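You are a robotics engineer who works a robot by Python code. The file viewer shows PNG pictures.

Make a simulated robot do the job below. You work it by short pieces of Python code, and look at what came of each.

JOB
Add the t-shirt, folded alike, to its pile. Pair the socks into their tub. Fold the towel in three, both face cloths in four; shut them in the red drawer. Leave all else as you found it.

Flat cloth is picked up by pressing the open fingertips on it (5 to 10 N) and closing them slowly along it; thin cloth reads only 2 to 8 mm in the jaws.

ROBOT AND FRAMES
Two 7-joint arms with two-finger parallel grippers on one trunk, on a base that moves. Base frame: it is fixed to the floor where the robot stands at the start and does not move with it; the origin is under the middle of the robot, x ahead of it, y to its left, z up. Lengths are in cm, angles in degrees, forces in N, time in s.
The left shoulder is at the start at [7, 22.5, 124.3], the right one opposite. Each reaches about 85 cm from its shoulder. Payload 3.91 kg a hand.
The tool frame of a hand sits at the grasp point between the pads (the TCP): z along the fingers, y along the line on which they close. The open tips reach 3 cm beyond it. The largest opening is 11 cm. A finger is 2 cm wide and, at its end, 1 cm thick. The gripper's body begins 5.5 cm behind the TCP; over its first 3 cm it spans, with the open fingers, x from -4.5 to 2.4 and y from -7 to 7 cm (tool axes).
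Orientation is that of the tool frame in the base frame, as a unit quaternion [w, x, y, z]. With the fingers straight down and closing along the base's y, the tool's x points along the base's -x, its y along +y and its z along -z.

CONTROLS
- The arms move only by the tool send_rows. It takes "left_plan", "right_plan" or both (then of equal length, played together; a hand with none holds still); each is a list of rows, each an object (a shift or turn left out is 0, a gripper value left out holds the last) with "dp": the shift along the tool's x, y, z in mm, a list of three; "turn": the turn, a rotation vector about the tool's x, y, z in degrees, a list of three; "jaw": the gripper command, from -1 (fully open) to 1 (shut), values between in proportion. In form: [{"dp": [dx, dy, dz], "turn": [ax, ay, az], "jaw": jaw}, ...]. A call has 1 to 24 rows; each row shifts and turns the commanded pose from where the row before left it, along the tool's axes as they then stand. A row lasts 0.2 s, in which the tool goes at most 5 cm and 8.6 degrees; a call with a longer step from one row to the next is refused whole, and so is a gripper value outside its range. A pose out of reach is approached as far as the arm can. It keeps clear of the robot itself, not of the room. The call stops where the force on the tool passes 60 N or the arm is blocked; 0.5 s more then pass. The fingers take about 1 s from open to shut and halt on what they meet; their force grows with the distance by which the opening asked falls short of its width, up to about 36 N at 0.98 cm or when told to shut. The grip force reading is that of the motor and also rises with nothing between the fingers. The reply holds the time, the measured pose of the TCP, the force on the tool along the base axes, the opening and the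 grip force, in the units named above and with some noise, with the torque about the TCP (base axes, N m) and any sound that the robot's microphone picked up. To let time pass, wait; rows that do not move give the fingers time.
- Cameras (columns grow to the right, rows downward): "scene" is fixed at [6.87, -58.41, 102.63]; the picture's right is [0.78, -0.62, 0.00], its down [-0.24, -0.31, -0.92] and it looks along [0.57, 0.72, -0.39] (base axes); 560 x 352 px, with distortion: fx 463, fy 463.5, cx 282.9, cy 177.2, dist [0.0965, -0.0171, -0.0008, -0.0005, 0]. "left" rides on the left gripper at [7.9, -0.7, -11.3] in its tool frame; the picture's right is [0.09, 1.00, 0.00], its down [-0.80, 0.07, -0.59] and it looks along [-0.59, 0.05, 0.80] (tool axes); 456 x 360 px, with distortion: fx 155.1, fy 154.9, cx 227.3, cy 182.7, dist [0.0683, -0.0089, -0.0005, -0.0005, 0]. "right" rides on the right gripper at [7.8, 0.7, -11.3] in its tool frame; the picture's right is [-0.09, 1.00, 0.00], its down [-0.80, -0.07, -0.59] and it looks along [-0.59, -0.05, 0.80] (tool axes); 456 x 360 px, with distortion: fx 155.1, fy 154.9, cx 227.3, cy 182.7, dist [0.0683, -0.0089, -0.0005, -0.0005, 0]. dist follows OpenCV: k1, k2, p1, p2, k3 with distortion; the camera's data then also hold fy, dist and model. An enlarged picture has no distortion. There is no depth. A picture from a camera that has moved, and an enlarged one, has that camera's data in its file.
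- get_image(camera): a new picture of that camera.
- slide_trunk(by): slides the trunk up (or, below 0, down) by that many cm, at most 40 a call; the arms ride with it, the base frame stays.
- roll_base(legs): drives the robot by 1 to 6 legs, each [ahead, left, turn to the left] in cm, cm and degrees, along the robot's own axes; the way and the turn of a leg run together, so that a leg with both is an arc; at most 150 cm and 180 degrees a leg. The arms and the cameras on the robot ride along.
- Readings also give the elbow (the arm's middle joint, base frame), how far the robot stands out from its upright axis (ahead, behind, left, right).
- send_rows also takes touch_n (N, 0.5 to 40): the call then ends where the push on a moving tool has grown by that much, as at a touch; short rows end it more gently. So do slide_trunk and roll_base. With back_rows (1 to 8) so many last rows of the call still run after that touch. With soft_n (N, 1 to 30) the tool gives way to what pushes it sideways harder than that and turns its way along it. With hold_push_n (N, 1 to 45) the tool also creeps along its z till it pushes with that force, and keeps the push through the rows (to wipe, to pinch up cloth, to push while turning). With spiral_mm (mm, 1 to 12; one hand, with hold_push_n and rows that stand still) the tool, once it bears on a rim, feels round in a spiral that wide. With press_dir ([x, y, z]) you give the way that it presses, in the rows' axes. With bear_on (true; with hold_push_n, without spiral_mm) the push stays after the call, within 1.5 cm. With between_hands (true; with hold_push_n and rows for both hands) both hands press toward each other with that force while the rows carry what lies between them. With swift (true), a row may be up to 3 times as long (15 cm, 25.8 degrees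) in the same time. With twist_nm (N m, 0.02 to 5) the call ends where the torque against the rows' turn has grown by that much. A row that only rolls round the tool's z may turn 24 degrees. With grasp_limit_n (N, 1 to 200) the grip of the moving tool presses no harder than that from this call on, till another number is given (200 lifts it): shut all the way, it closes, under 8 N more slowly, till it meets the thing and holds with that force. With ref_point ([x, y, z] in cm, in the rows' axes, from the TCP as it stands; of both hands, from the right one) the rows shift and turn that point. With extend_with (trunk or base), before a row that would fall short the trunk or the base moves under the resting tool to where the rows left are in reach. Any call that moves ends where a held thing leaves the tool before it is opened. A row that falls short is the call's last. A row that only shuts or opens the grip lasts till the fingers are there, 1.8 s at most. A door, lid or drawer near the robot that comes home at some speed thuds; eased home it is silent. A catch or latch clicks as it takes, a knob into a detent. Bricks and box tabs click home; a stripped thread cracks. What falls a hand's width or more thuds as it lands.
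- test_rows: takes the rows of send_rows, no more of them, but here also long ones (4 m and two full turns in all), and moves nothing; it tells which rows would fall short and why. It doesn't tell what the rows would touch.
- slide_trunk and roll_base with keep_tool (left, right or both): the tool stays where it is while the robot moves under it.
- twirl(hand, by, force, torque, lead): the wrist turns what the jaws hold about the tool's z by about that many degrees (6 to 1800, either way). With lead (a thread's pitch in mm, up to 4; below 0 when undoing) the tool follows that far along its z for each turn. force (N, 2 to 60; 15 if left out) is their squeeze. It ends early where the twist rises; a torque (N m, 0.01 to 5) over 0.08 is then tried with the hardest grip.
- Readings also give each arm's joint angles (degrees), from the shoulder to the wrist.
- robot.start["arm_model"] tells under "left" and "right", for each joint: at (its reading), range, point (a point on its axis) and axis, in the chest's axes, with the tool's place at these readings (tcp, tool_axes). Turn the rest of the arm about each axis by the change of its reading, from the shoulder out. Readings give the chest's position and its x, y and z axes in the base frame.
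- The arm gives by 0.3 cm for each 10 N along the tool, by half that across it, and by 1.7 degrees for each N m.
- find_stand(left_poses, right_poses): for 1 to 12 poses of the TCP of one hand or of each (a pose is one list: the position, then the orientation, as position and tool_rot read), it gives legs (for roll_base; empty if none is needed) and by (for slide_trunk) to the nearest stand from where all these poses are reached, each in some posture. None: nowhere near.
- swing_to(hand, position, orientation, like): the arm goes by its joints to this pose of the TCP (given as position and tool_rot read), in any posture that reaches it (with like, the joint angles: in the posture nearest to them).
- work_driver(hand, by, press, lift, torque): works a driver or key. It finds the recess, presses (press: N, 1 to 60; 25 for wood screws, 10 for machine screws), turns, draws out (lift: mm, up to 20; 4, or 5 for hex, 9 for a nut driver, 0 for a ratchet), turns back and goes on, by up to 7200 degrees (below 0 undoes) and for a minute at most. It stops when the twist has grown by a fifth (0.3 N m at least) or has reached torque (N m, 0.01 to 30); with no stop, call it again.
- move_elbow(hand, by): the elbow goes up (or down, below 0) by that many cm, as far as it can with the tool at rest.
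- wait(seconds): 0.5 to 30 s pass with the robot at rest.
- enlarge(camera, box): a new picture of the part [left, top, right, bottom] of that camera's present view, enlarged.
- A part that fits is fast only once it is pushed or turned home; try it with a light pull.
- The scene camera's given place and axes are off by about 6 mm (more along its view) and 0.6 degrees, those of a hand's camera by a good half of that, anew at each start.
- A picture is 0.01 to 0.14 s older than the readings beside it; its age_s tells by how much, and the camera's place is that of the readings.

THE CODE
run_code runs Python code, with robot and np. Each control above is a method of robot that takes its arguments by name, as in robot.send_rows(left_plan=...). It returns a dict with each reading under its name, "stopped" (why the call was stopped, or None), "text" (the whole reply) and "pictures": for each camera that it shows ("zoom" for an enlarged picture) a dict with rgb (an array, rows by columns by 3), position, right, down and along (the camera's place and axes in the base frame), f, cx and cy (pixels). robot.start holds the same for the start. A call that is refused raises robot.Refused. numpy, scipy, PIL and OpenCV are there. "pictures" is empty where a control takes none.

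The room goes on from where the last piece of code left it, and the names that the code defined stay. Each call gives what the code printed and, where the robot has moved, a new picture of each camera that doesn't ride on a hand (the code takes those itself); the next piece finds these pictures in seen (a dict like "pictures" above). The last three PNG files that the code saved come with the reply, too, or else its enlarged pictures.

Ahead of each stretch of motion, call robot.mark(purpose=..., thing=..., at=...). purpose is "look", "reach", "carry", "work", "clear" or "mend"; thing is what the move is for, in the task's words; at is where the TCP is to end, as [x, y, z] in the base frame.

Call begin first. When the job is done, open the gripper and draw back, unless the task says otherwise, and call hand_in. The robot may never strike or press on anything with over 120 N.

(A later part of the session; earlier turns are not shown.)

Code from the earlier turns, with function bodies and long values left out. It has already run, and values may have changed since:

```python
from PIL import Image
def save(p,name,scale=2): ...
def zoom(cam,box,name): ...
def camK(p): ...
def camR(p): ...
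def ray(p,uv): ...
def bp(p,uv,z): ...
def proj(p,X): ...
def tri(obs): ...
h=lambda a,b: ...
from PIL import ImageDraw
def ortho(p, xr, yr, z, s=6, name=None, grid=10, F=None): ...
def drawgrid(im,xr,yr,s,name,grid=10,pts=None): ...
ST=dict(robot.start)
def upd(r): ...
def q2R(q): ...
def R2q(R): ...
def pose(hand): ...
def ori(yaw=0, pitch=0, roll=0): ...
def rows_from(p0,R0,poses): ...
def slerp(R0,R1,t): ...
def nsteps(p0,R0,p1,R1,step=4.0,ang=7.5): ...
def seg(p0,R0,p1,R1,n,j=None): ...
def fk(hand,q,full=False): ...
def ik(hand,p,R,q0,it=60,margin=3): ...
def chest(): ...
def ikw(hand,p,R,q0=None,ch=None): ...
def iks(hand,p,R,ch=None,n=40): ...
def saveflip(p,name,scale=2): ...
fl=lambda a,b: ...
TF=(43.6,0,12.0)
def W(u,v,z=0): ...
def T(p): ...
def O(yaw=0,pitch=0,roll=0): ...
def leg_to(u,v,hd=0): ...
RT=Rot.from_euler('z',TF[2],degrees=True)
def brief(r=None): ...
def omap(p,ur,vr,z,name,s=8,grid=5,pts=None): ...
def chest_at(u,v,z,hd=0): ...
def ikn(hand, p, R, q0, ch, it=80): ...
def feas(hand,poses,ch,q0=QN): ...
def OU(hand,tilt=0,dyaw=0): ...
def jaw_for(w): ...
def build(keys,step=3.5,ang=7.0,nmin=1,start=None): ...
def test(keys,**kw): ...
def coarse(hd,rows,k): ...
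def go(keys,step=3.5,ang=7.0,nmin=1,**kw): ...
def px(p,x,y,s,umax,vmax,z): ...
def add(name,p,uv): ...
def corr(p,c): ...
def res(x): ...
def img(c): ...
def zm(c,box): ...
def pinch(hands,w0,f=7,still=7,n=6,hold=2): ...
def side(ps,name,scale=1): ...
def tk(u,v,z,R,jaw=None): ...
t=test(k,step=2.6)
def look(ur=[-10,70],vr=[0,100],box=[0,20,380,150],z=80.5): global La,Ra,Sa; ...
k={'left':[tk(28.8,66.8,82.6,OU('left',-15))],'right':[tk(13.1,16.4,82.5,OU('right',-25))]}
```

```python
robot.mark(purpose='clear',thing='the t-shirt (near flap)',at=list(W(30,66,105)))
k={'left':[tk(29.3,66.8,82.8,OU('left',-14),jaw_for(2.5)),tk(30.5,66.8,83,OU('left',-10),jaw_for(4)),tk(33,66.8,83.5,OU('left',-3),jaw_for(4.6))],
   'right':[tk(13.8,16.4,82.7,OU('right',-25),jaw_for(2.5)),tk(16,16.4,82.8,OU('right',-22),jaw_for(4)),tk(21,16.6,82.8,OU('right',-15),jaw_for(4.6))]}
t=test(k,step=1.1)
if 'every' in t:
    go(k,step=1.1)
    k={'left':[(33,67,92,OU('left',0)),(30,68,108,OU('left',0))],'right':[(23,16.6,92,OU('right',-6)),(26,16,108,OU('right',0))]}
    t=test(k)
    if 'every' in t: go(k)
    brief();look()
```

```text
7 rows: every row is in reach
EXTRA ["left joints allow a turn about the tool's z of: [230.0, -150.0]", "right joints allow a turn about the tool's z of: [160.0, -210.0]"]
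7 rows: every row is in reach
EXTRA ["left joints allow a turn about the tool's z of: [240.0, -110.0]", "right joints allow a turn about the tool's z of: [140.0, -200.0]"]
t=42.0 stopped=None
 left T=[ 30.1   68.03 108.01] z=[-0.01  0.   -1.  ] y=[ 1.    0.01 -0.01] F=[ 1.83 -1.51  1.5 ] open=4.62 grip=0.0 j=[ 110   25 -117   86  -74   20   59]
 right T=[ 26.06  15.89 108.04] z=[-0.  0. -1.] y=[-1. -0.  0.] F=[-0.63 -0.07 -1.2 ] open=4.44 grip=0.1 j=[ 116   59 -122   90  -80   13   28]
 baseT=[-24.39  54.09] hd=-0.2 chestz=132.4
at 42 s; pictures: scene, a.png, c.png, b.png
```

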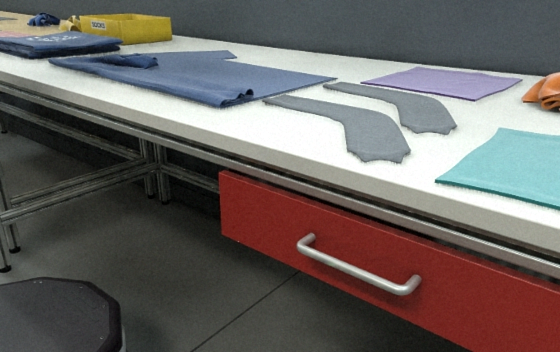

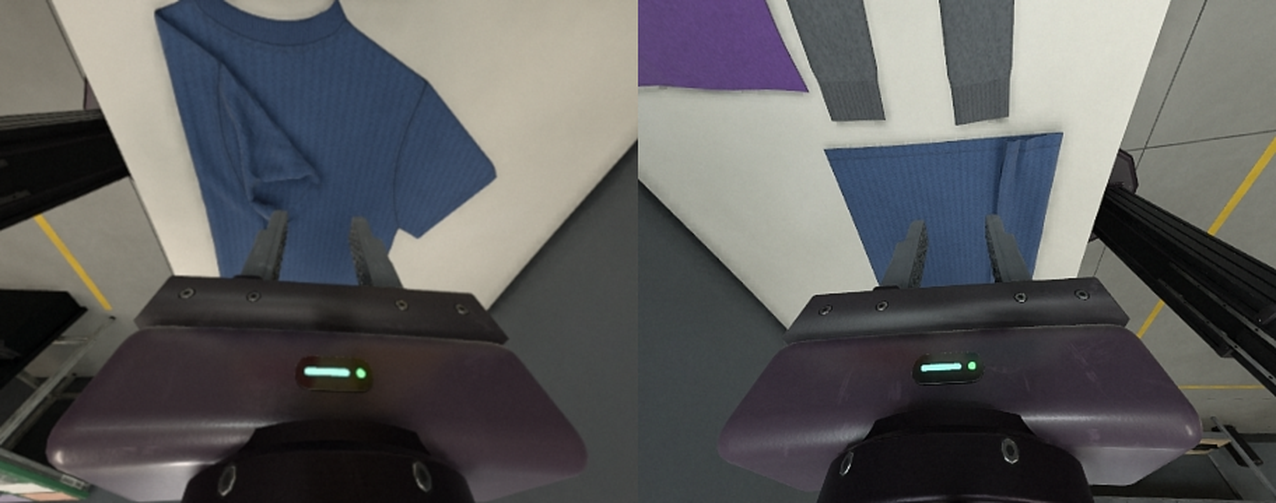

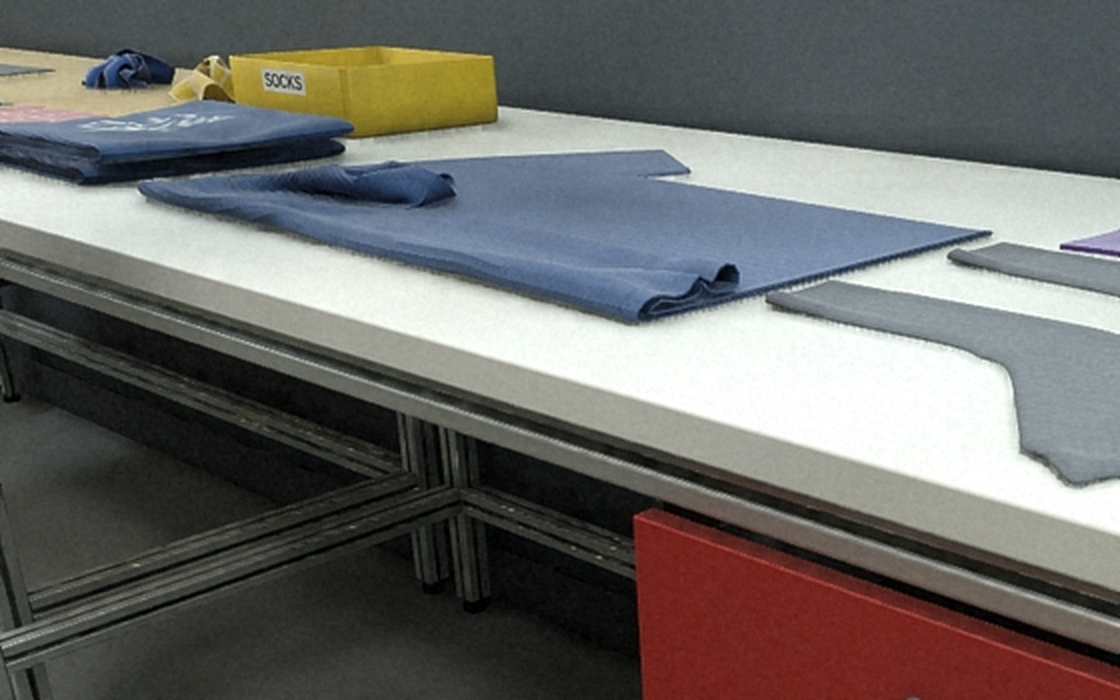

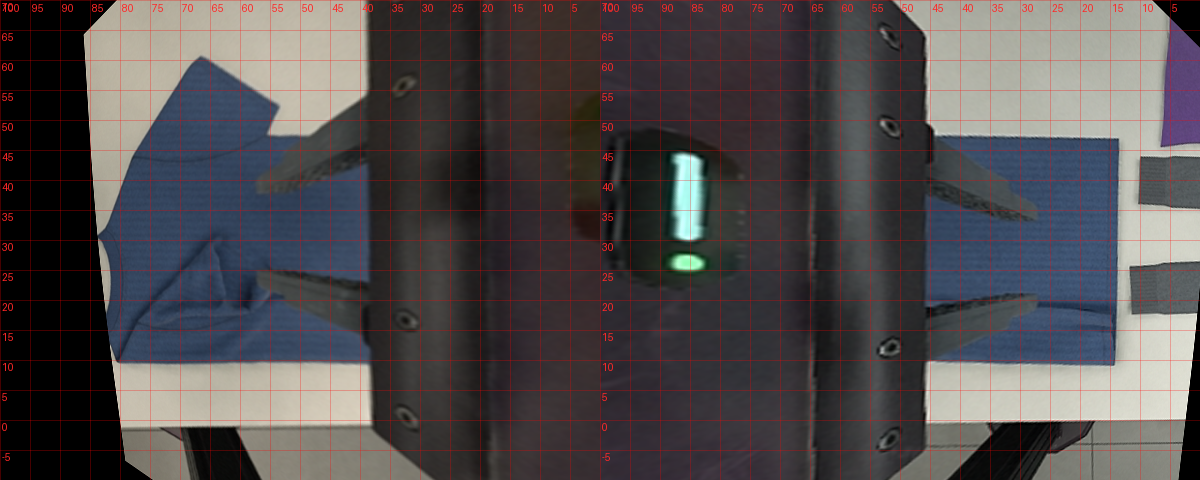

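```python
zl=zm('left',[90,0,370,200]);zr=zm('right',[110,60,330,220])
omap(zl,[0,66],[38,88],80.4,'a.png',14)
save(zm('left',[140,50,260,180]),'b.png')
omap(zr,[0,56],[5,48],80.4,'c.png',14)
```

```text
at 42 s; pictures: a.png, b.png, c.png
```

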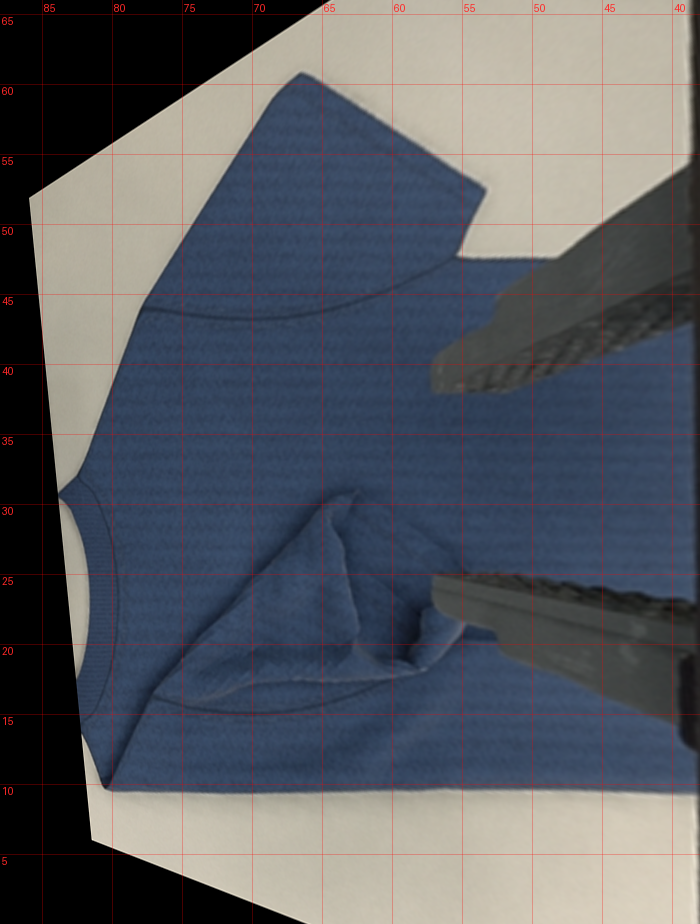

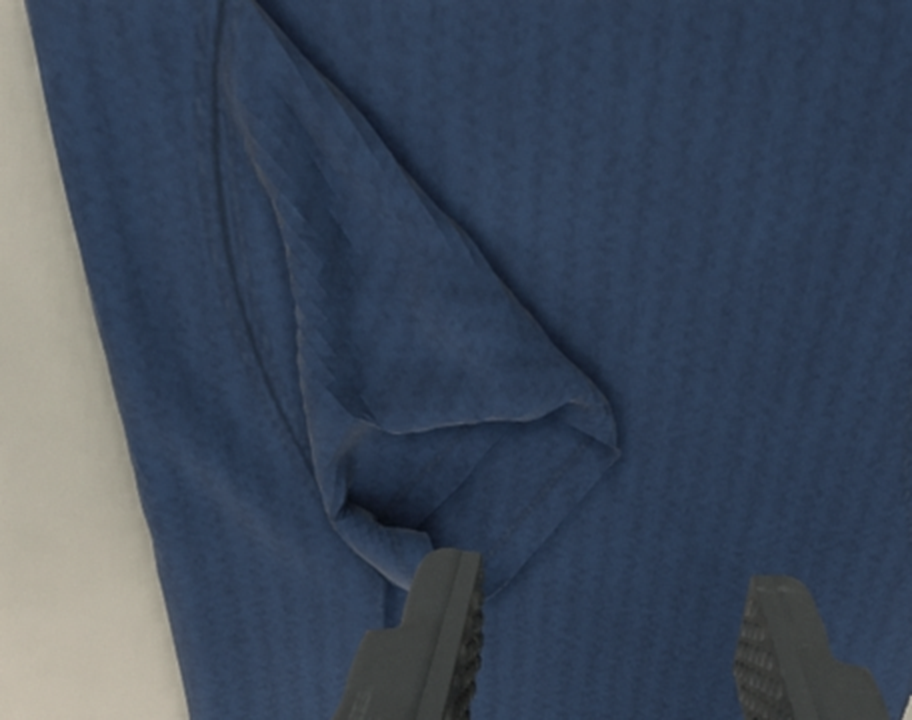

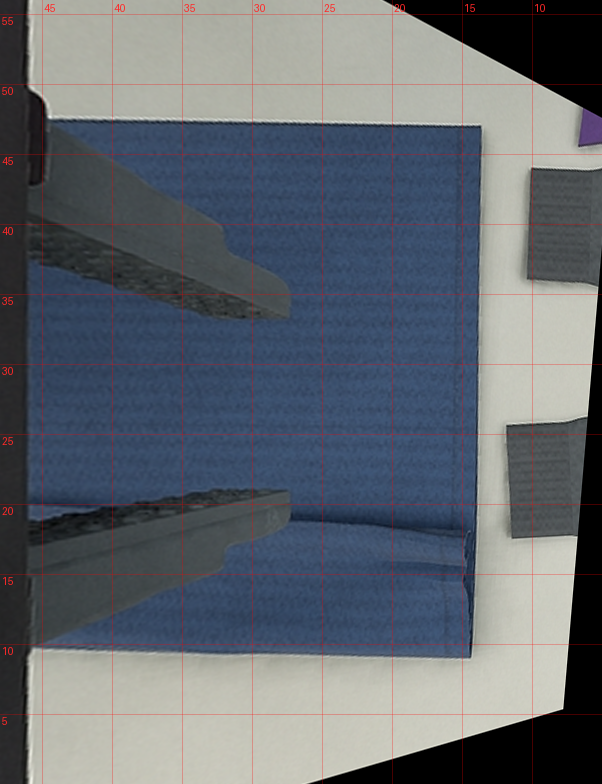

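```python
Lp=[(56,65,83.2,OU('left')),(38,65,96,OU('left',5)),(21,65,86,OU('left',20))]
Rp=[(44,16,83.2,OU('right')),(37,16,90,OU('right',10)),(32,16,85,OU('right',25))]
for bu in(-11,-7):
  for bv in (42,46):
    for cz in (132,126,120):
        ch=chest_at(bu,bv,cz);print(bu,bv,cz,feas('left',Lp,ch,ST['left_joint angles']),feas('right',Rp,ch,ST['right_joint angles']))
k={'left':[(17,66.5,92,OU('left'),jaw_for(3)),tk(13.8,65.5,82.5,OU('left',-5)),tk(15.5,64,81.4,OU('left',-5)),tk(26,56,81.2,OU('left',-5)),tk(29,55,84,OU('left',-3)),(33,60,100,OU('left'),jaw_for(5))]}
test(k,step=2.8)
```

```text
-11 42 132 ['X16', '16', '18'] ['23', '22', '34']
-11 42 126 ['X9', '12', '9'] ['18', '17', '26']
-11 42 120 ['X2', '10', '2'] ['15', '13', '20']
-11 46 132 ['X17', '17', '19'] ['23', '24', '36']
-11 46 126 ['X10', '13', '11'] ['18', '17', '27']
-11 46 120 ['X3', '12', '2'] ['14', '12', '21']
-7 42 132 ['3', '15', '14'] ['23', '23', '28']
-7 42 126 ['17', '11', '4'] ['19', '16', '20']
-7 42 120 ['13', '9', 'X5'] ['15', '12', '12']
-7 46 132 ['X1', '15', '14'] ['24', '24', '29']
-7 46 126 ['17', '12', '5'] ['19', '17', '21']
-7 46 120 ['13', '11', 'X4'] ['14', '11', '14']
23 rows: every row is in reach
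at 42 s; pictures: scene
```

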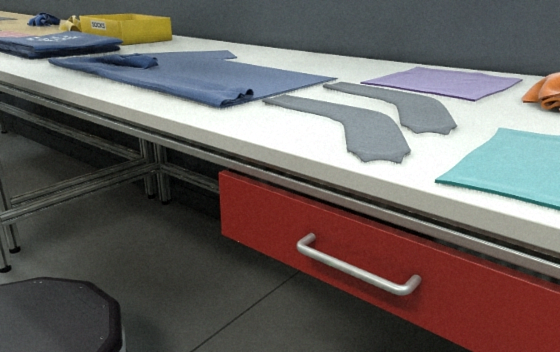

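```python
robot.mark(purpose='work',thing='the t-shirt (smooth the near sleeve)',at=list(W(26,56,84.2)))
go(k,step=2.8);brief()
zl=zm('left',[90,0,370,200]);omap(zl,[0,66],[38,88],80.4,'a.png',12)
save(zm('scene',[35,35,175,115]),'b.png')
```

```text
EXTRA ["left joints allow a turn about the tool's z of: [250.0, -120.0]"]
t=47.1 stopped=None
 left T=[ 32.93  59.96 100.05] z=[ 0.  0. -1.] y=[ 1.   -0.01  0.  ] F=[ 1.58  1.2  -0.2 ] open=5.02 grip=0.0 j=[  98    8 -118   67  -68   18   60]
 right T=[ 26.    15.94 108.07] z=[-0.    0.01 -1.  ] y=[-1. -0.  0.] F=[-0.2   0.04 -0.6 ] open=4.44 grip=0.1 j=[ 116   59 -122   90  -80   13   28]
 baseT=[-24.38  54.09] hd=-0.2 chestz=132.4
at 47 s; pictures: scene, a.png, b.png
```

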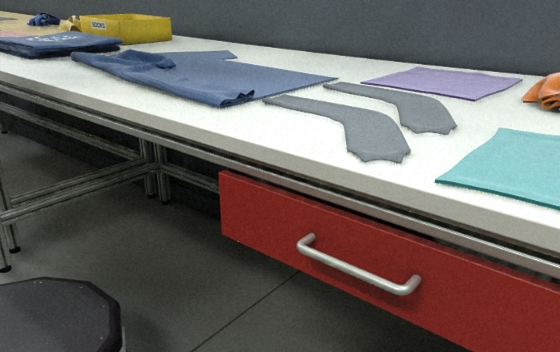

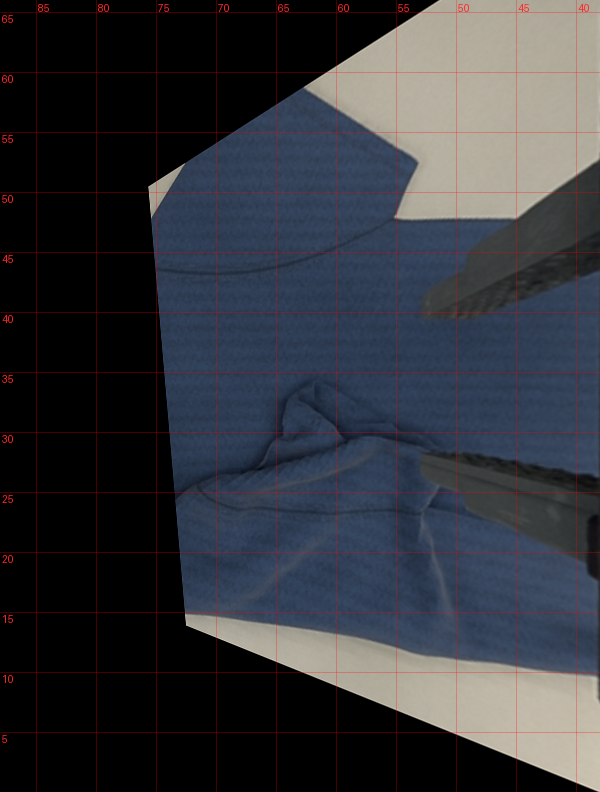

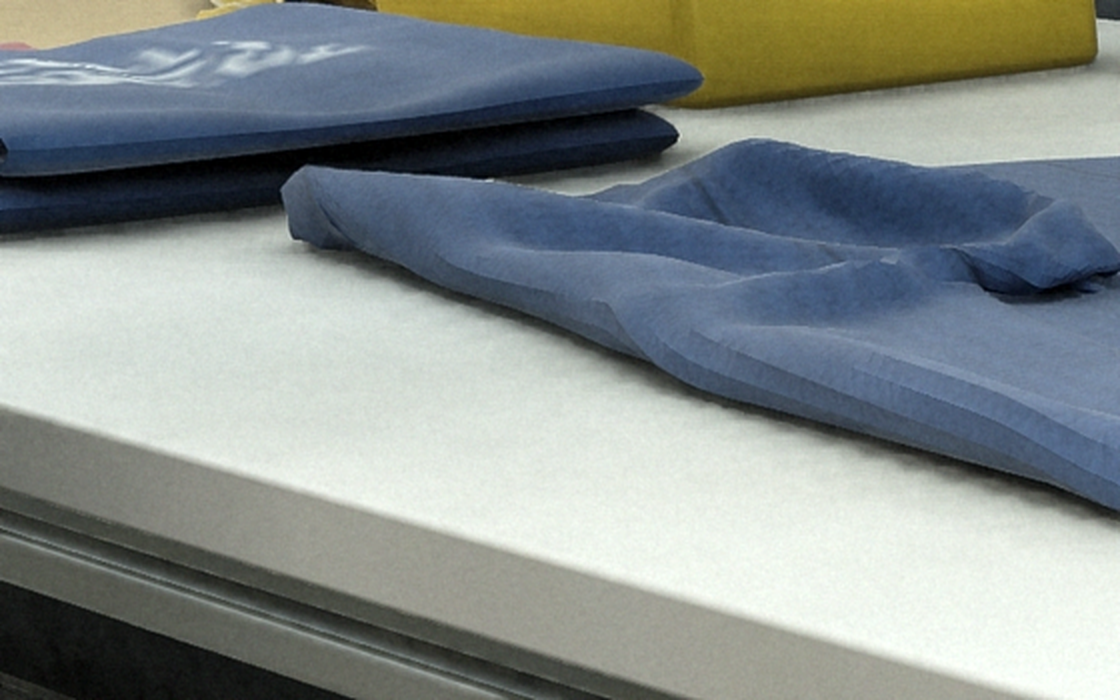

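```python
save(zm('left',[60,0,300,190]),'a.png');save(zm('left',[170,70,280,170]),'b.png');save(zm('scene',[60,35,200,105]),'c.png')
```

```text
at 47 s; pictures: a.png, b.png, c.png
```

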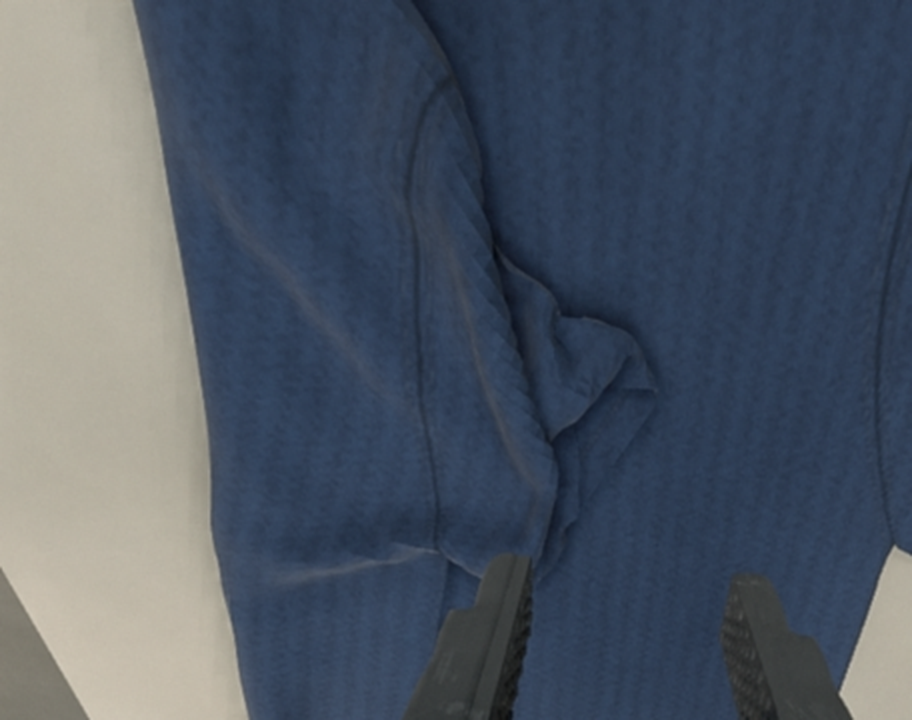

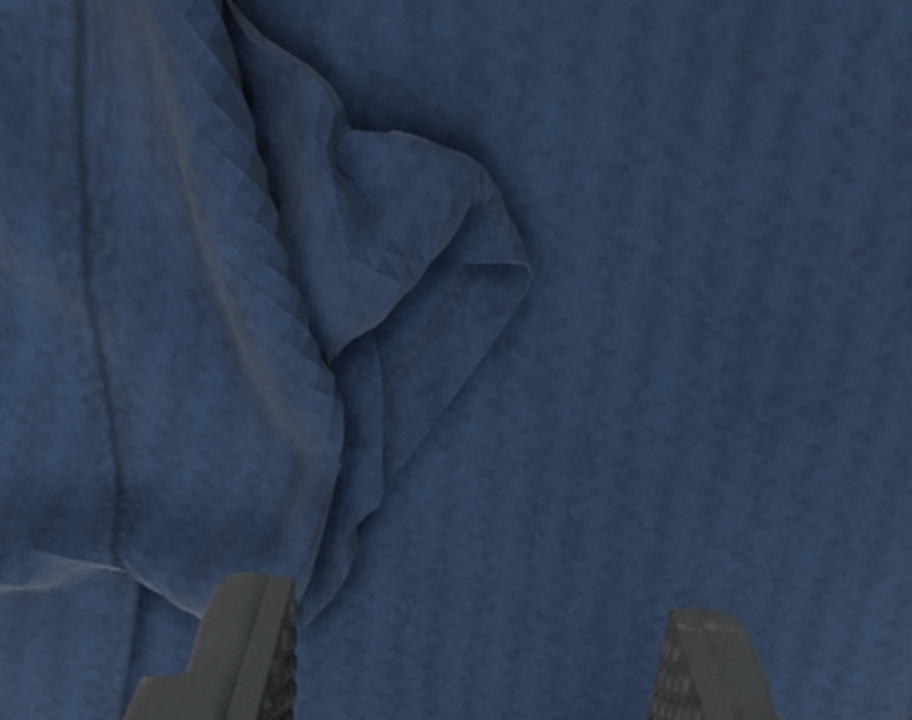

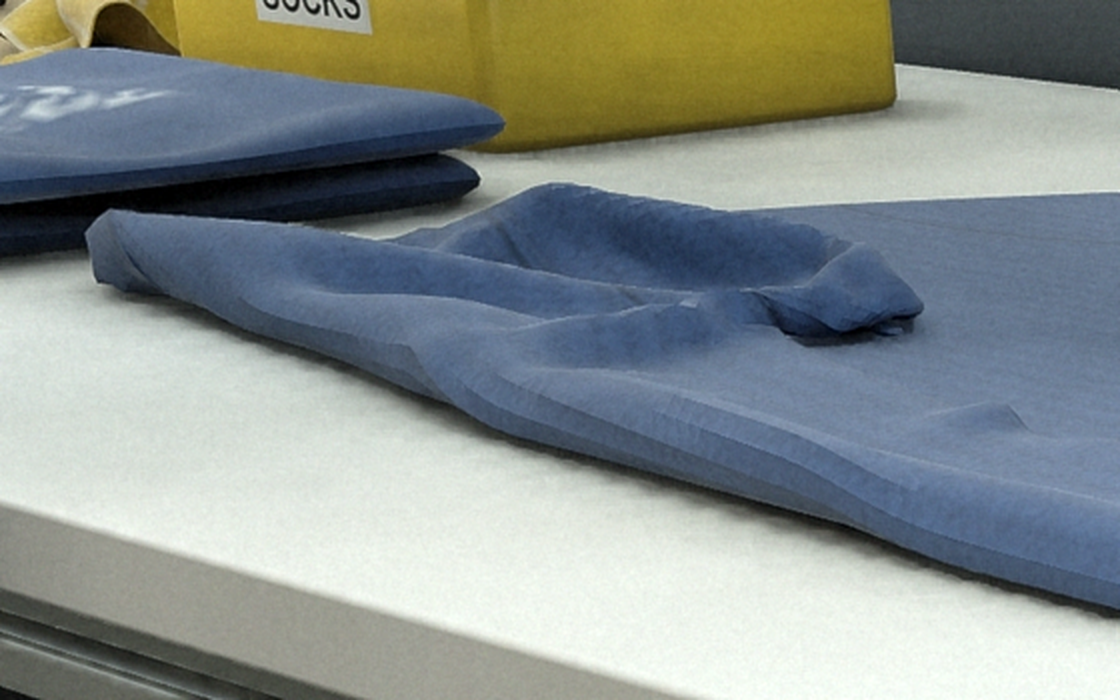

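```python
zb=zm('left',[170,70,280,170]);zs=zm('scene',[60,35,200,105]);print(zb['rgb'].shape)
for z in (80.7,81.5,82.5):
    print(z,[T(bp(zb,h(*q),z))[:2].round(1).tolist() for q in [(530,268),(483,175),(400,132),(350,128),(410,285),(330,365),(280,210),(310,615),(120,568)]])
zs2=zm('scene',[140,50,190,82]);
I=Image.fromarray(zs2['rgb'].astype(np.uint8)).resize((1120,700),Image.LANCZOS);d=ImageDraw.Draw(I)
for q,col in zip([(530,268),(483,175),(400,132),(330,365)],['red','yellow','lime','cyan']):
    for z in (80.5,81.5,82.5,83.5):
        uv=proj(zs2,bp(zb,h(*q),z))[0]*2;d.ellipse([uv[0]-4,uv[1]-4,uv[0]+4,uv[1]+4],outline=col)
I.save('a.png')
```

```text
(360, 456, 3)
80.7 [[34.3, 61.9], [32.9, 63.8], [30.9, 64.5], [29.8, 64.5], [31.3, 61.2], [29.4, 59.1], [28.1, 62.6], [28.9, 51.9], [23.4, 53.0]]
81.5 [[34.2, 62.0], [32.9, 63.9], [31.0, 64.6], [29.8, 64.6], [31.3, 61.4], [29.4, 59.4], [28.2, 62.8], [28.9, 52.3], [23.6, 53.4]]
82.5 [[34.1, 62.2], [32.9, 64.0], [31.0, 64.7], [29.9, 64.7], [31.4, 61.6], [29.5, 59.6], [28.4, 62.9], [29.0, 52.8], [23.9, 53.8]]
at 47 s; pictures: a.png
```

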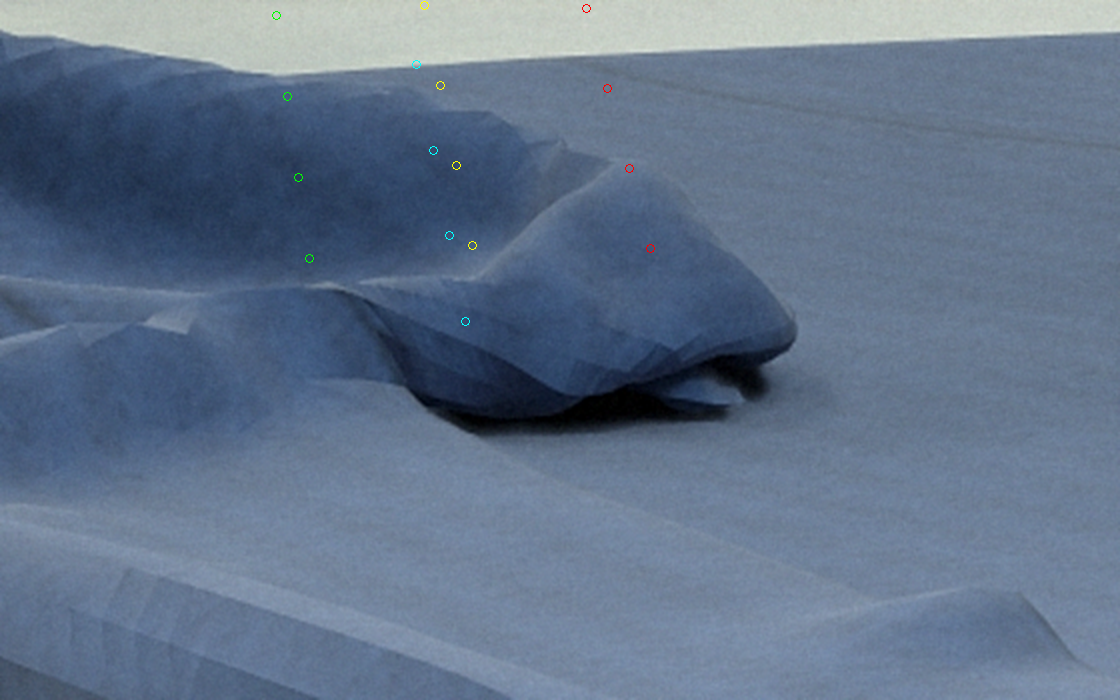

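```python
robot.mark(purpose='mend',thing='the t-shirt (near sleeve, dragged by my smoothing stroke)',at=list(W(32,62.5,84)))
R_=OU('left',-4)
go({'left':[tk(32.8,62.4,86,R_,jaw_for(5.6)),tk(32.6,62.4,80.95,R_)]},step=3);brief()
a=zm('left',[150,70,310,200])
go({'left':[tk(31.6,62.4,80.95,R_,1.0)]},nmin=5)
upd(robot.send_rows(left_plan=[{'jaw':1.0}]))
b=zm('left',[150,70,310,200]);brief()
side([a,b],'a.png',1.4)
```

```text
EXTRA ["left joints allow a turn about the tool's z of: [240.0, -270.0]"]
t=48.8 stopped=None
 left T=[32.88 62.28 83.85] z=[-0.07 -0.   -1.  ] y=[ 1.    0.   -0.07] F=[1.26 0.65 2.8 ] open=5.61 grip=0.0 j=[  79    0 -128   42  -57   21   52]
 right T=[ 26.01  15.9  108.05] z=[-0.    0.01 -1.  ] y=[-1. -0.  0.] F=[-1.12  0.03 -0.8 ] open=4.44 grip=0.1 j=[ 116   59 -122   90  -80   13   28]
 baseT=[-24.38  54.09] hd=-0.2 chestz=132.3
EXTRA ["left joints allow a turn about the tool's z of: [240.0, -270.0]"]
t=50.5 stopped=None
 left T=[31.92 62.47 84.  ] z=[-0.08 -0.   -1.  ] y=[ 1.    0.   -0.08] F=[ 1.66 -0.35  2.5 ] open=0.44 grip=9.8 j=[  80    2 -127   46  -57   20   52]
 right T=[ 26.02  15.91 108.04] z=[-0.  0. -1.] y=[-1. -0.  0.] F=[-1.14 -0.06 -0.7 ] open=4.44 grip=0.1 j=[ 116   59 -122   90  -80   13   28]
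 baseT=[-24.38  54.09] hd=-0.2 chestz=132.2
at 51 s; pictures: scene, a.png
```

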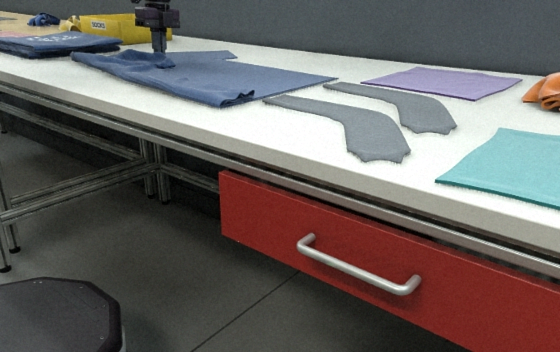

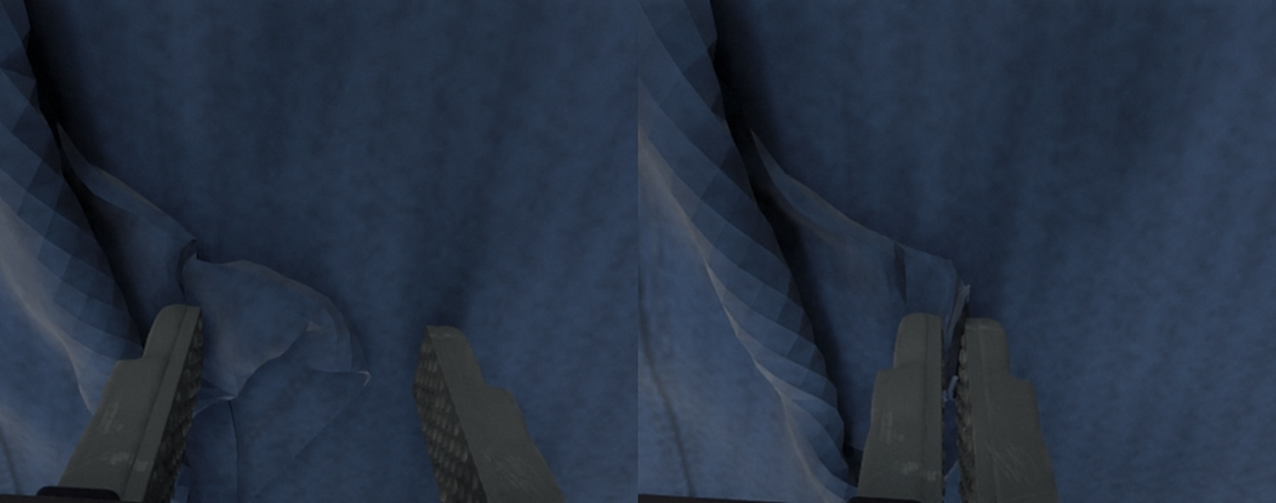

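```python
k={'left':[tk(30.5,63.5,89,OU('left',-4)),tk(23,65,98,OU('left',0)),tk(13,66.5,101.5,OU('left',0)),tk(4,66.5,95.5,OU('left',5))]}
t=test(k,step=2.8)
if 'every' in t:
    go(k,step=2.8);brief()
    save(img('left'),'a.png');save(zm('scene',[0,0,240,150]),'c.png')
```

```text
15 rows: every row is in reach
EXTRA ["left joints allow a turn about the tool's z of: [280.0, -70.0]"]
t=54.6 stopped=None
 left T=[ 3.7  66.47 98.26] z=[ 0.09 -0.   -1.  ] y=[1.   0.   0.09] F=[ 0.52 -0.93  1.5 ] open=0.42 grip=9.7 j=[ 101   33 -121  140  -67  -18  102]
 right T=[ 26.02  15.91 108.03] z=[-0.  0. -1.] y=[-1. -0.  0.] F=[-2.23 -0.86 -2.2 ] open=4.44 grip=0.1 j=[ 116   59 -122   90  -80   13   28]
 baseT=[-24.38  54.09] hd=-0.2 chestz=132.3
at 55 s; pictures: scene, a.png, c.png
```

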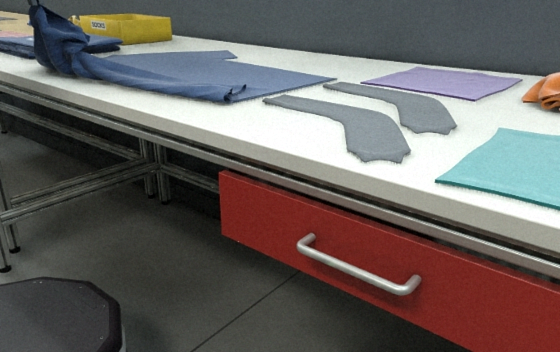

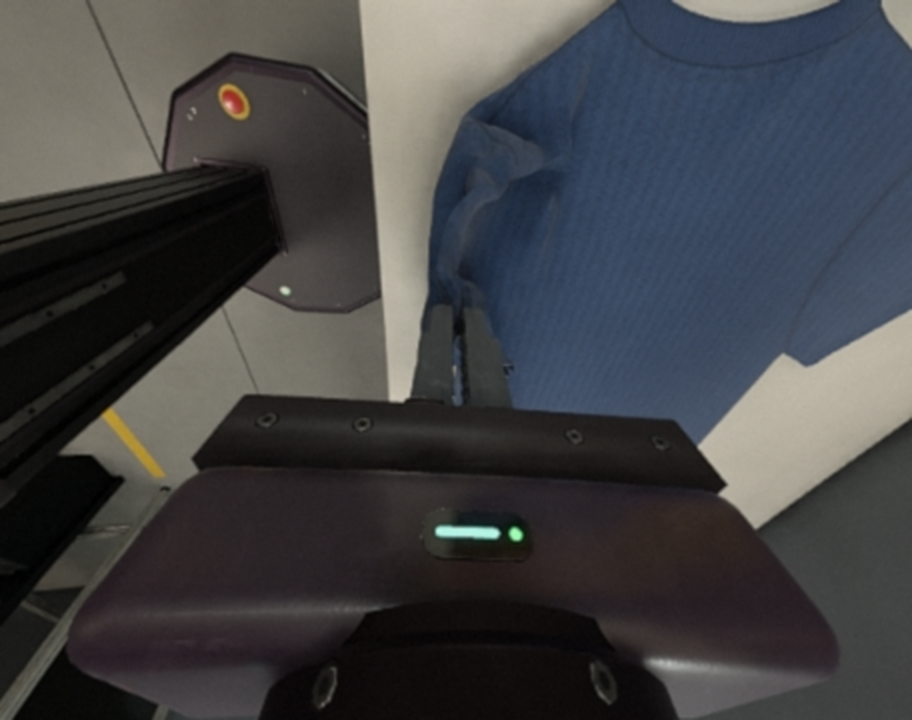

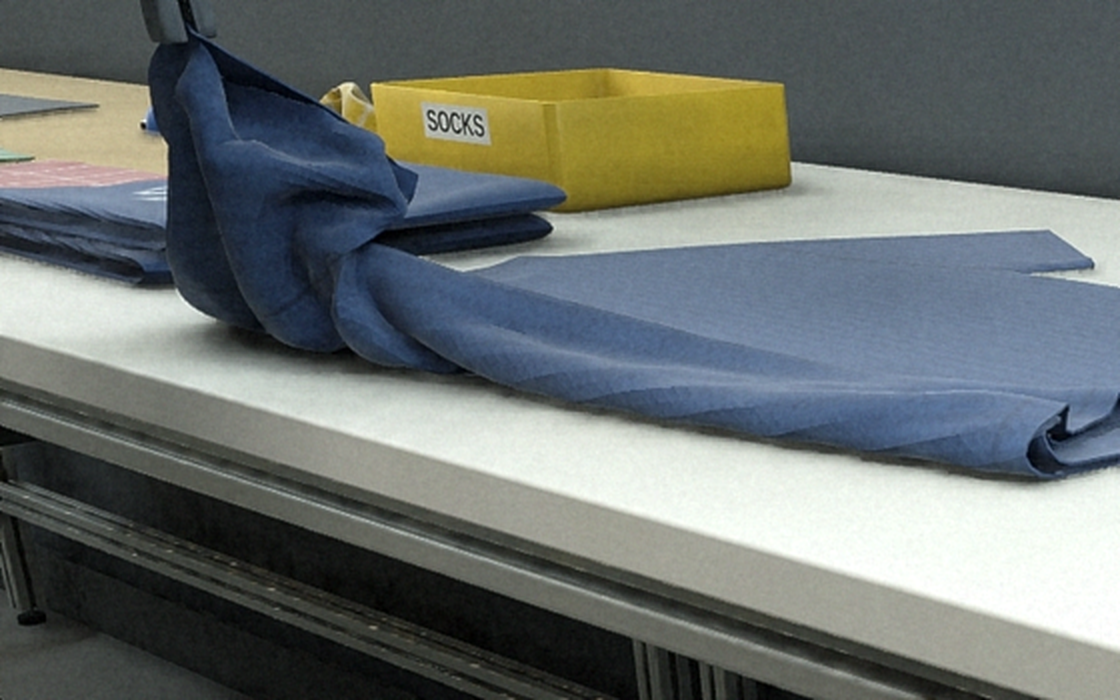

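```python
k={'left':[tk(11,66.5,99.5,OU('left',0)),tk(18.5,66.7,95,OU('left',-6)),tk(25,66.8,88,OU('left',-11)),tk(29,66.8,82.8,OU('left',-14))]}
t=test(k,step=2.6)
if 'every' in t:
    go(k,step=2.6);brief()
    La=img('left');save(La,'a.png');save(zm('scene',[20,20,260,130]),'c.png');omap(La,[0,50],[45,88],80.8,'b.png',12)
```

```text
14 rows: every row is in reach
EXTRA ["left joints allow a turn about the tool's z of: [230.0, -150.0]"]
t=58.8 stopped=None
 left T=[29.74 66.72 85.76] z=[-0.24  0.01 -0.97] y=[ 0.97 -0.   -0.24] F=[ 1.35 -0.39  0.8 ] open=0.42 grip=9.2 j=[  82    4 -130   46  -63   30   47]
 right T=[ 26.01  15.93 108.04] z=[-0.  0. -1.] y=[-1. -0.  0.] F=[-2.24  0.07 -2.4 ] open=4.44 grip=0.1 j=[ 116   59 -122   90  -80   13   28]
 baseT=[-24.38  54.09] hd=-0.2 chestz=132.4
at 59 s; pictures: scene, a.png, c.png, b.png
```

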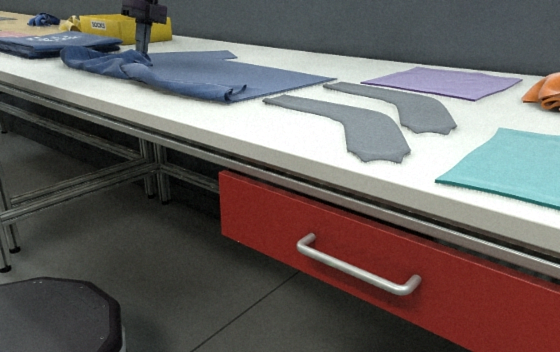

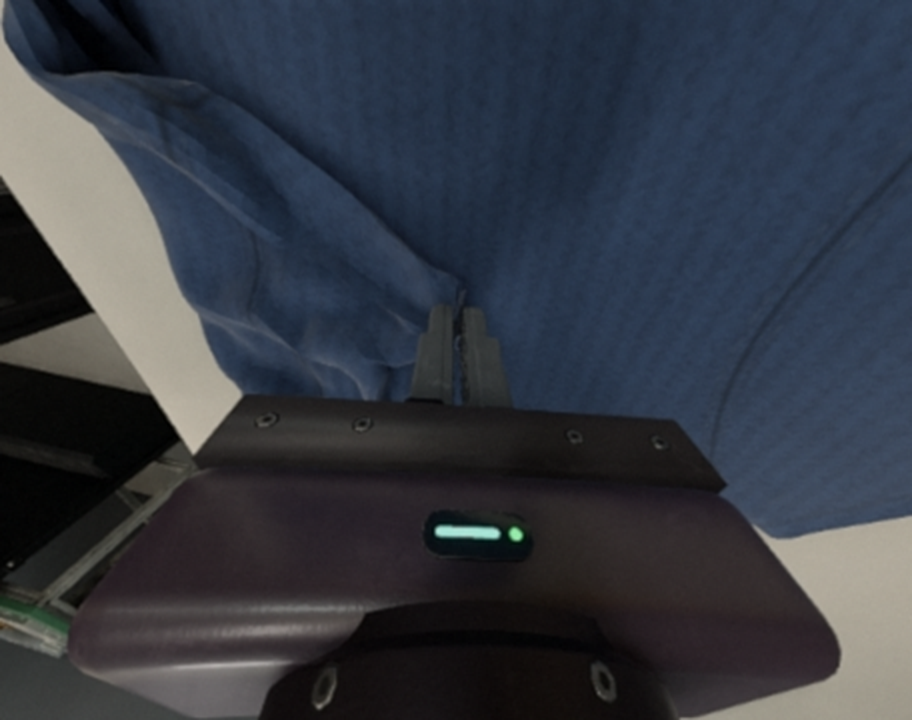

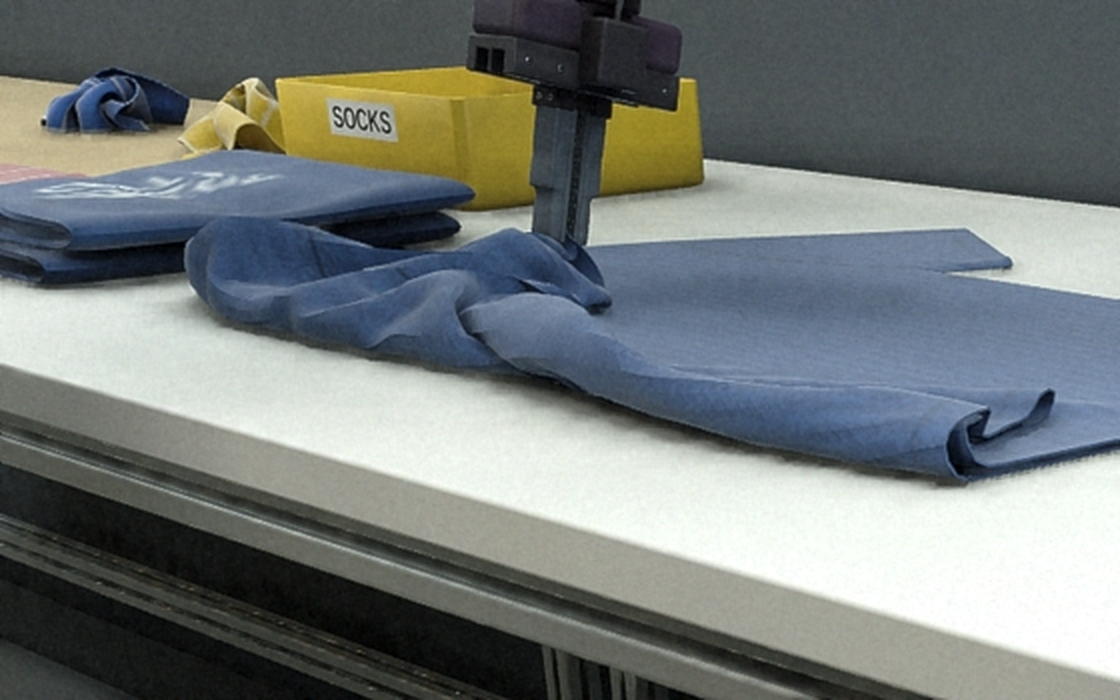

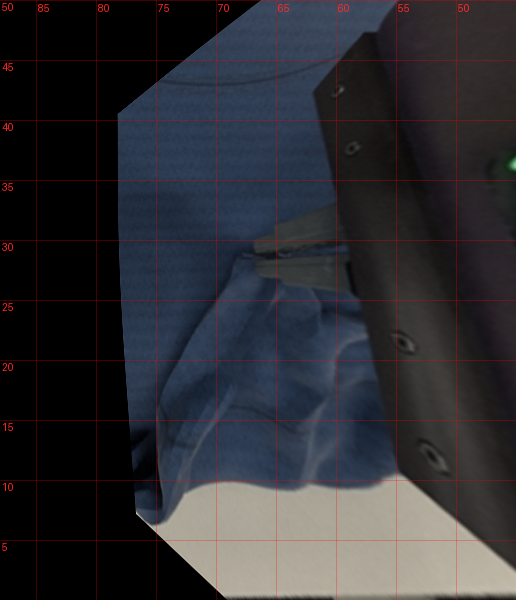

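```python
zr=zm('right',[200,60,340,190]);save(zr,'a.png');omap(zr,[3,33],[8,45],81,'b.png',22)
zs=zm('scene',[205,70,265,110]);save(zs,'c.png')
```

```text
at 59 s; pictures: a.png, b.png, c.png
```

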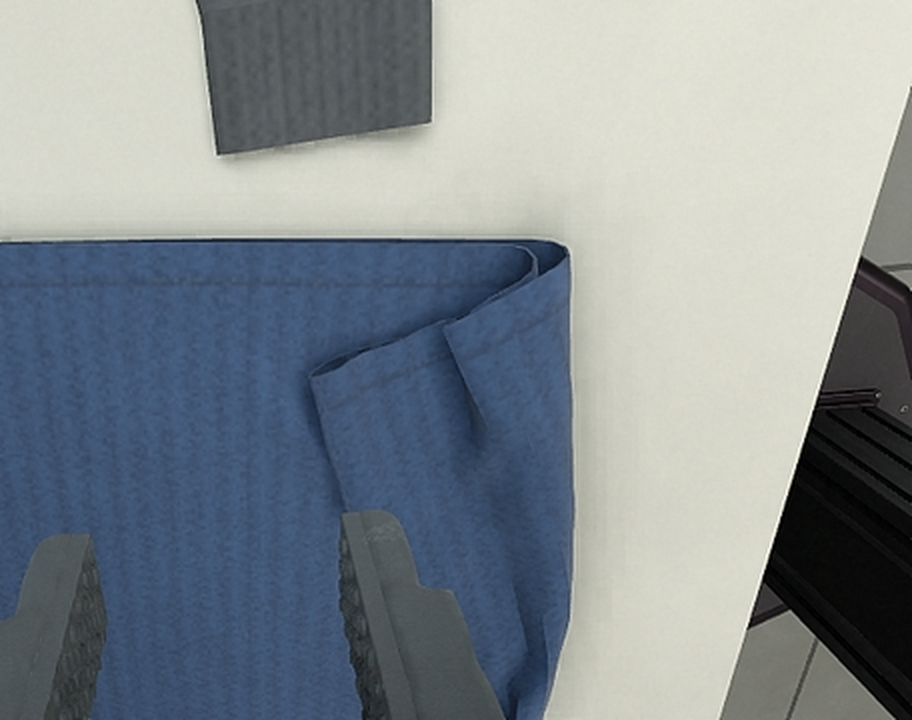

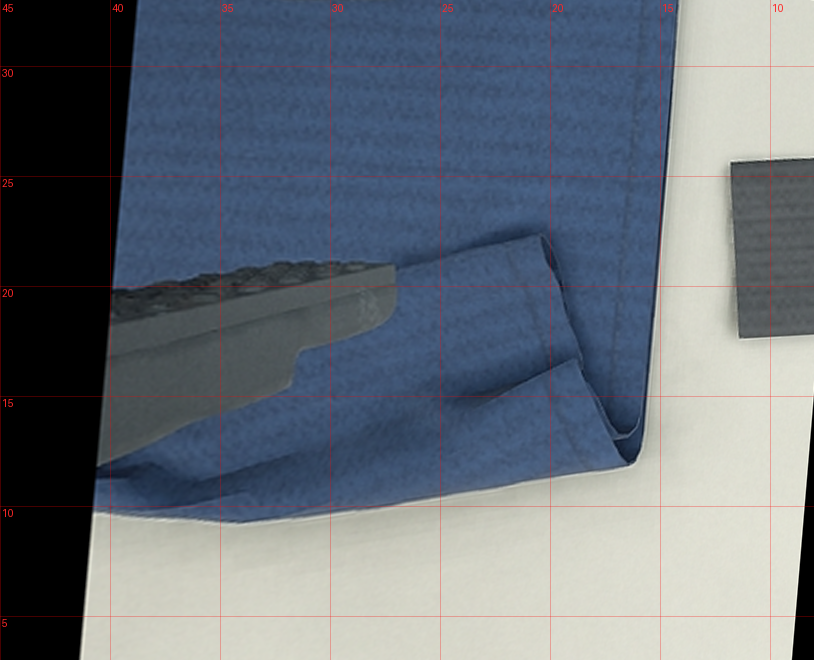

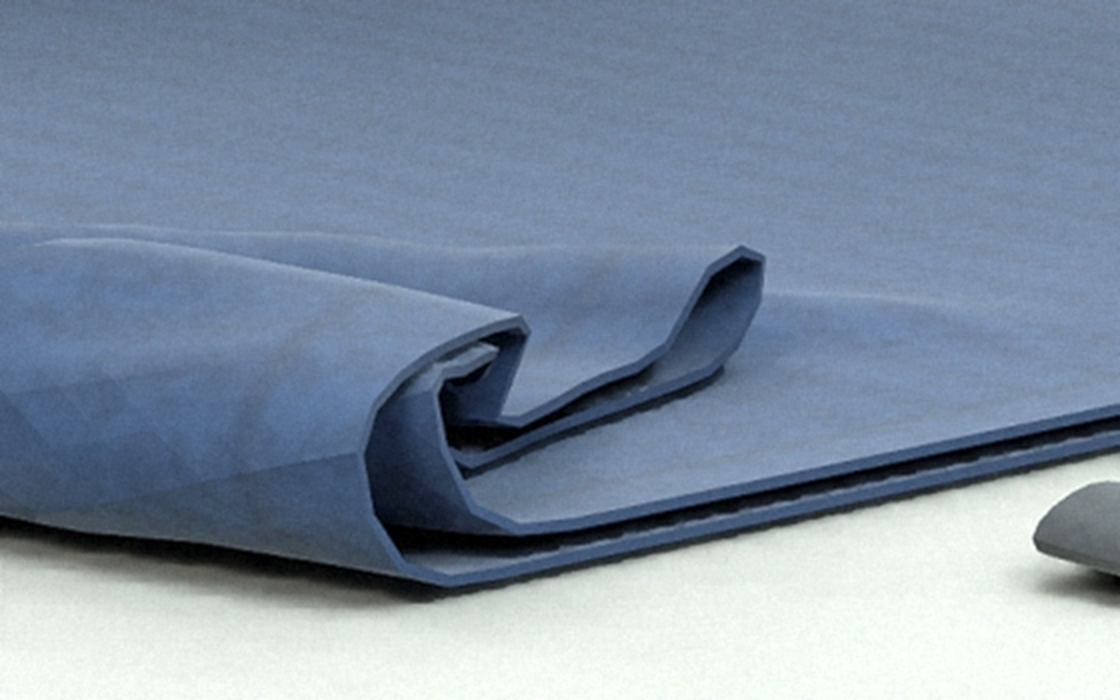

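```python
X,e=tri([(zs,h(745,250)),(zr,h(312,377))]);print(T(X),e)
X2,e=tri([(zs,h(522,320)),(zr,h(445,324))]);print(T(X2),e)
c=T(X)
robot.mark(purpose='mend',thing='the t-shirt (near flap, take the hem corner again)',at=list(W(c[0]-0.8,c[1]+1.4,84)))
R_=OU('right',-3,8)
k={'right':[tk(c[0]-0.6,c[1]+1.3,88,R_,jaw_for(4.4)),tk(c[0]-0.6,c[1]+1.3,80.95,R_)]}
if 'every' in test(k):
    go(k);brief();a=zm('right',[150,70,310,200]);side([a],'a.png',2);save(zm('scene',[205,70,265,110]),'c.png')
```

```text
[22.27 20.26 81.73] [1.5, 0.4]
[16.83 18.48 82.02] [2.3, 0.6]
8 rows: every row is in reach
EXTRA ["right joints allow a turn about the tool's z of: [160.0, -210.0]"]
t=61.6 stopped=None
 left T=[29.77 66.7  85.76] z=[-0.24  0.01 -0.97] y=[ 0.97 -0.   -0.24] F=[ 1.22 -0.98  0.4 ] open=0.42 grip=9.6 j=[  82    4 -130   46  -63   30   47]
 right T=[21.98 21.44 83.91] z=[-0.05 -0.01 -1.  ] y=[-0.99 -0.14  0.05] F=[-1.98 -1.62 -1.5 ] open=4.44 grip=0.1 j=[  83   48 -124   83  -53    1   28]
 baseT=[-24.38  54.09] hd=-0.2 chestz=132.5
at 62 s; pictures: scene, a.png, c.png
```

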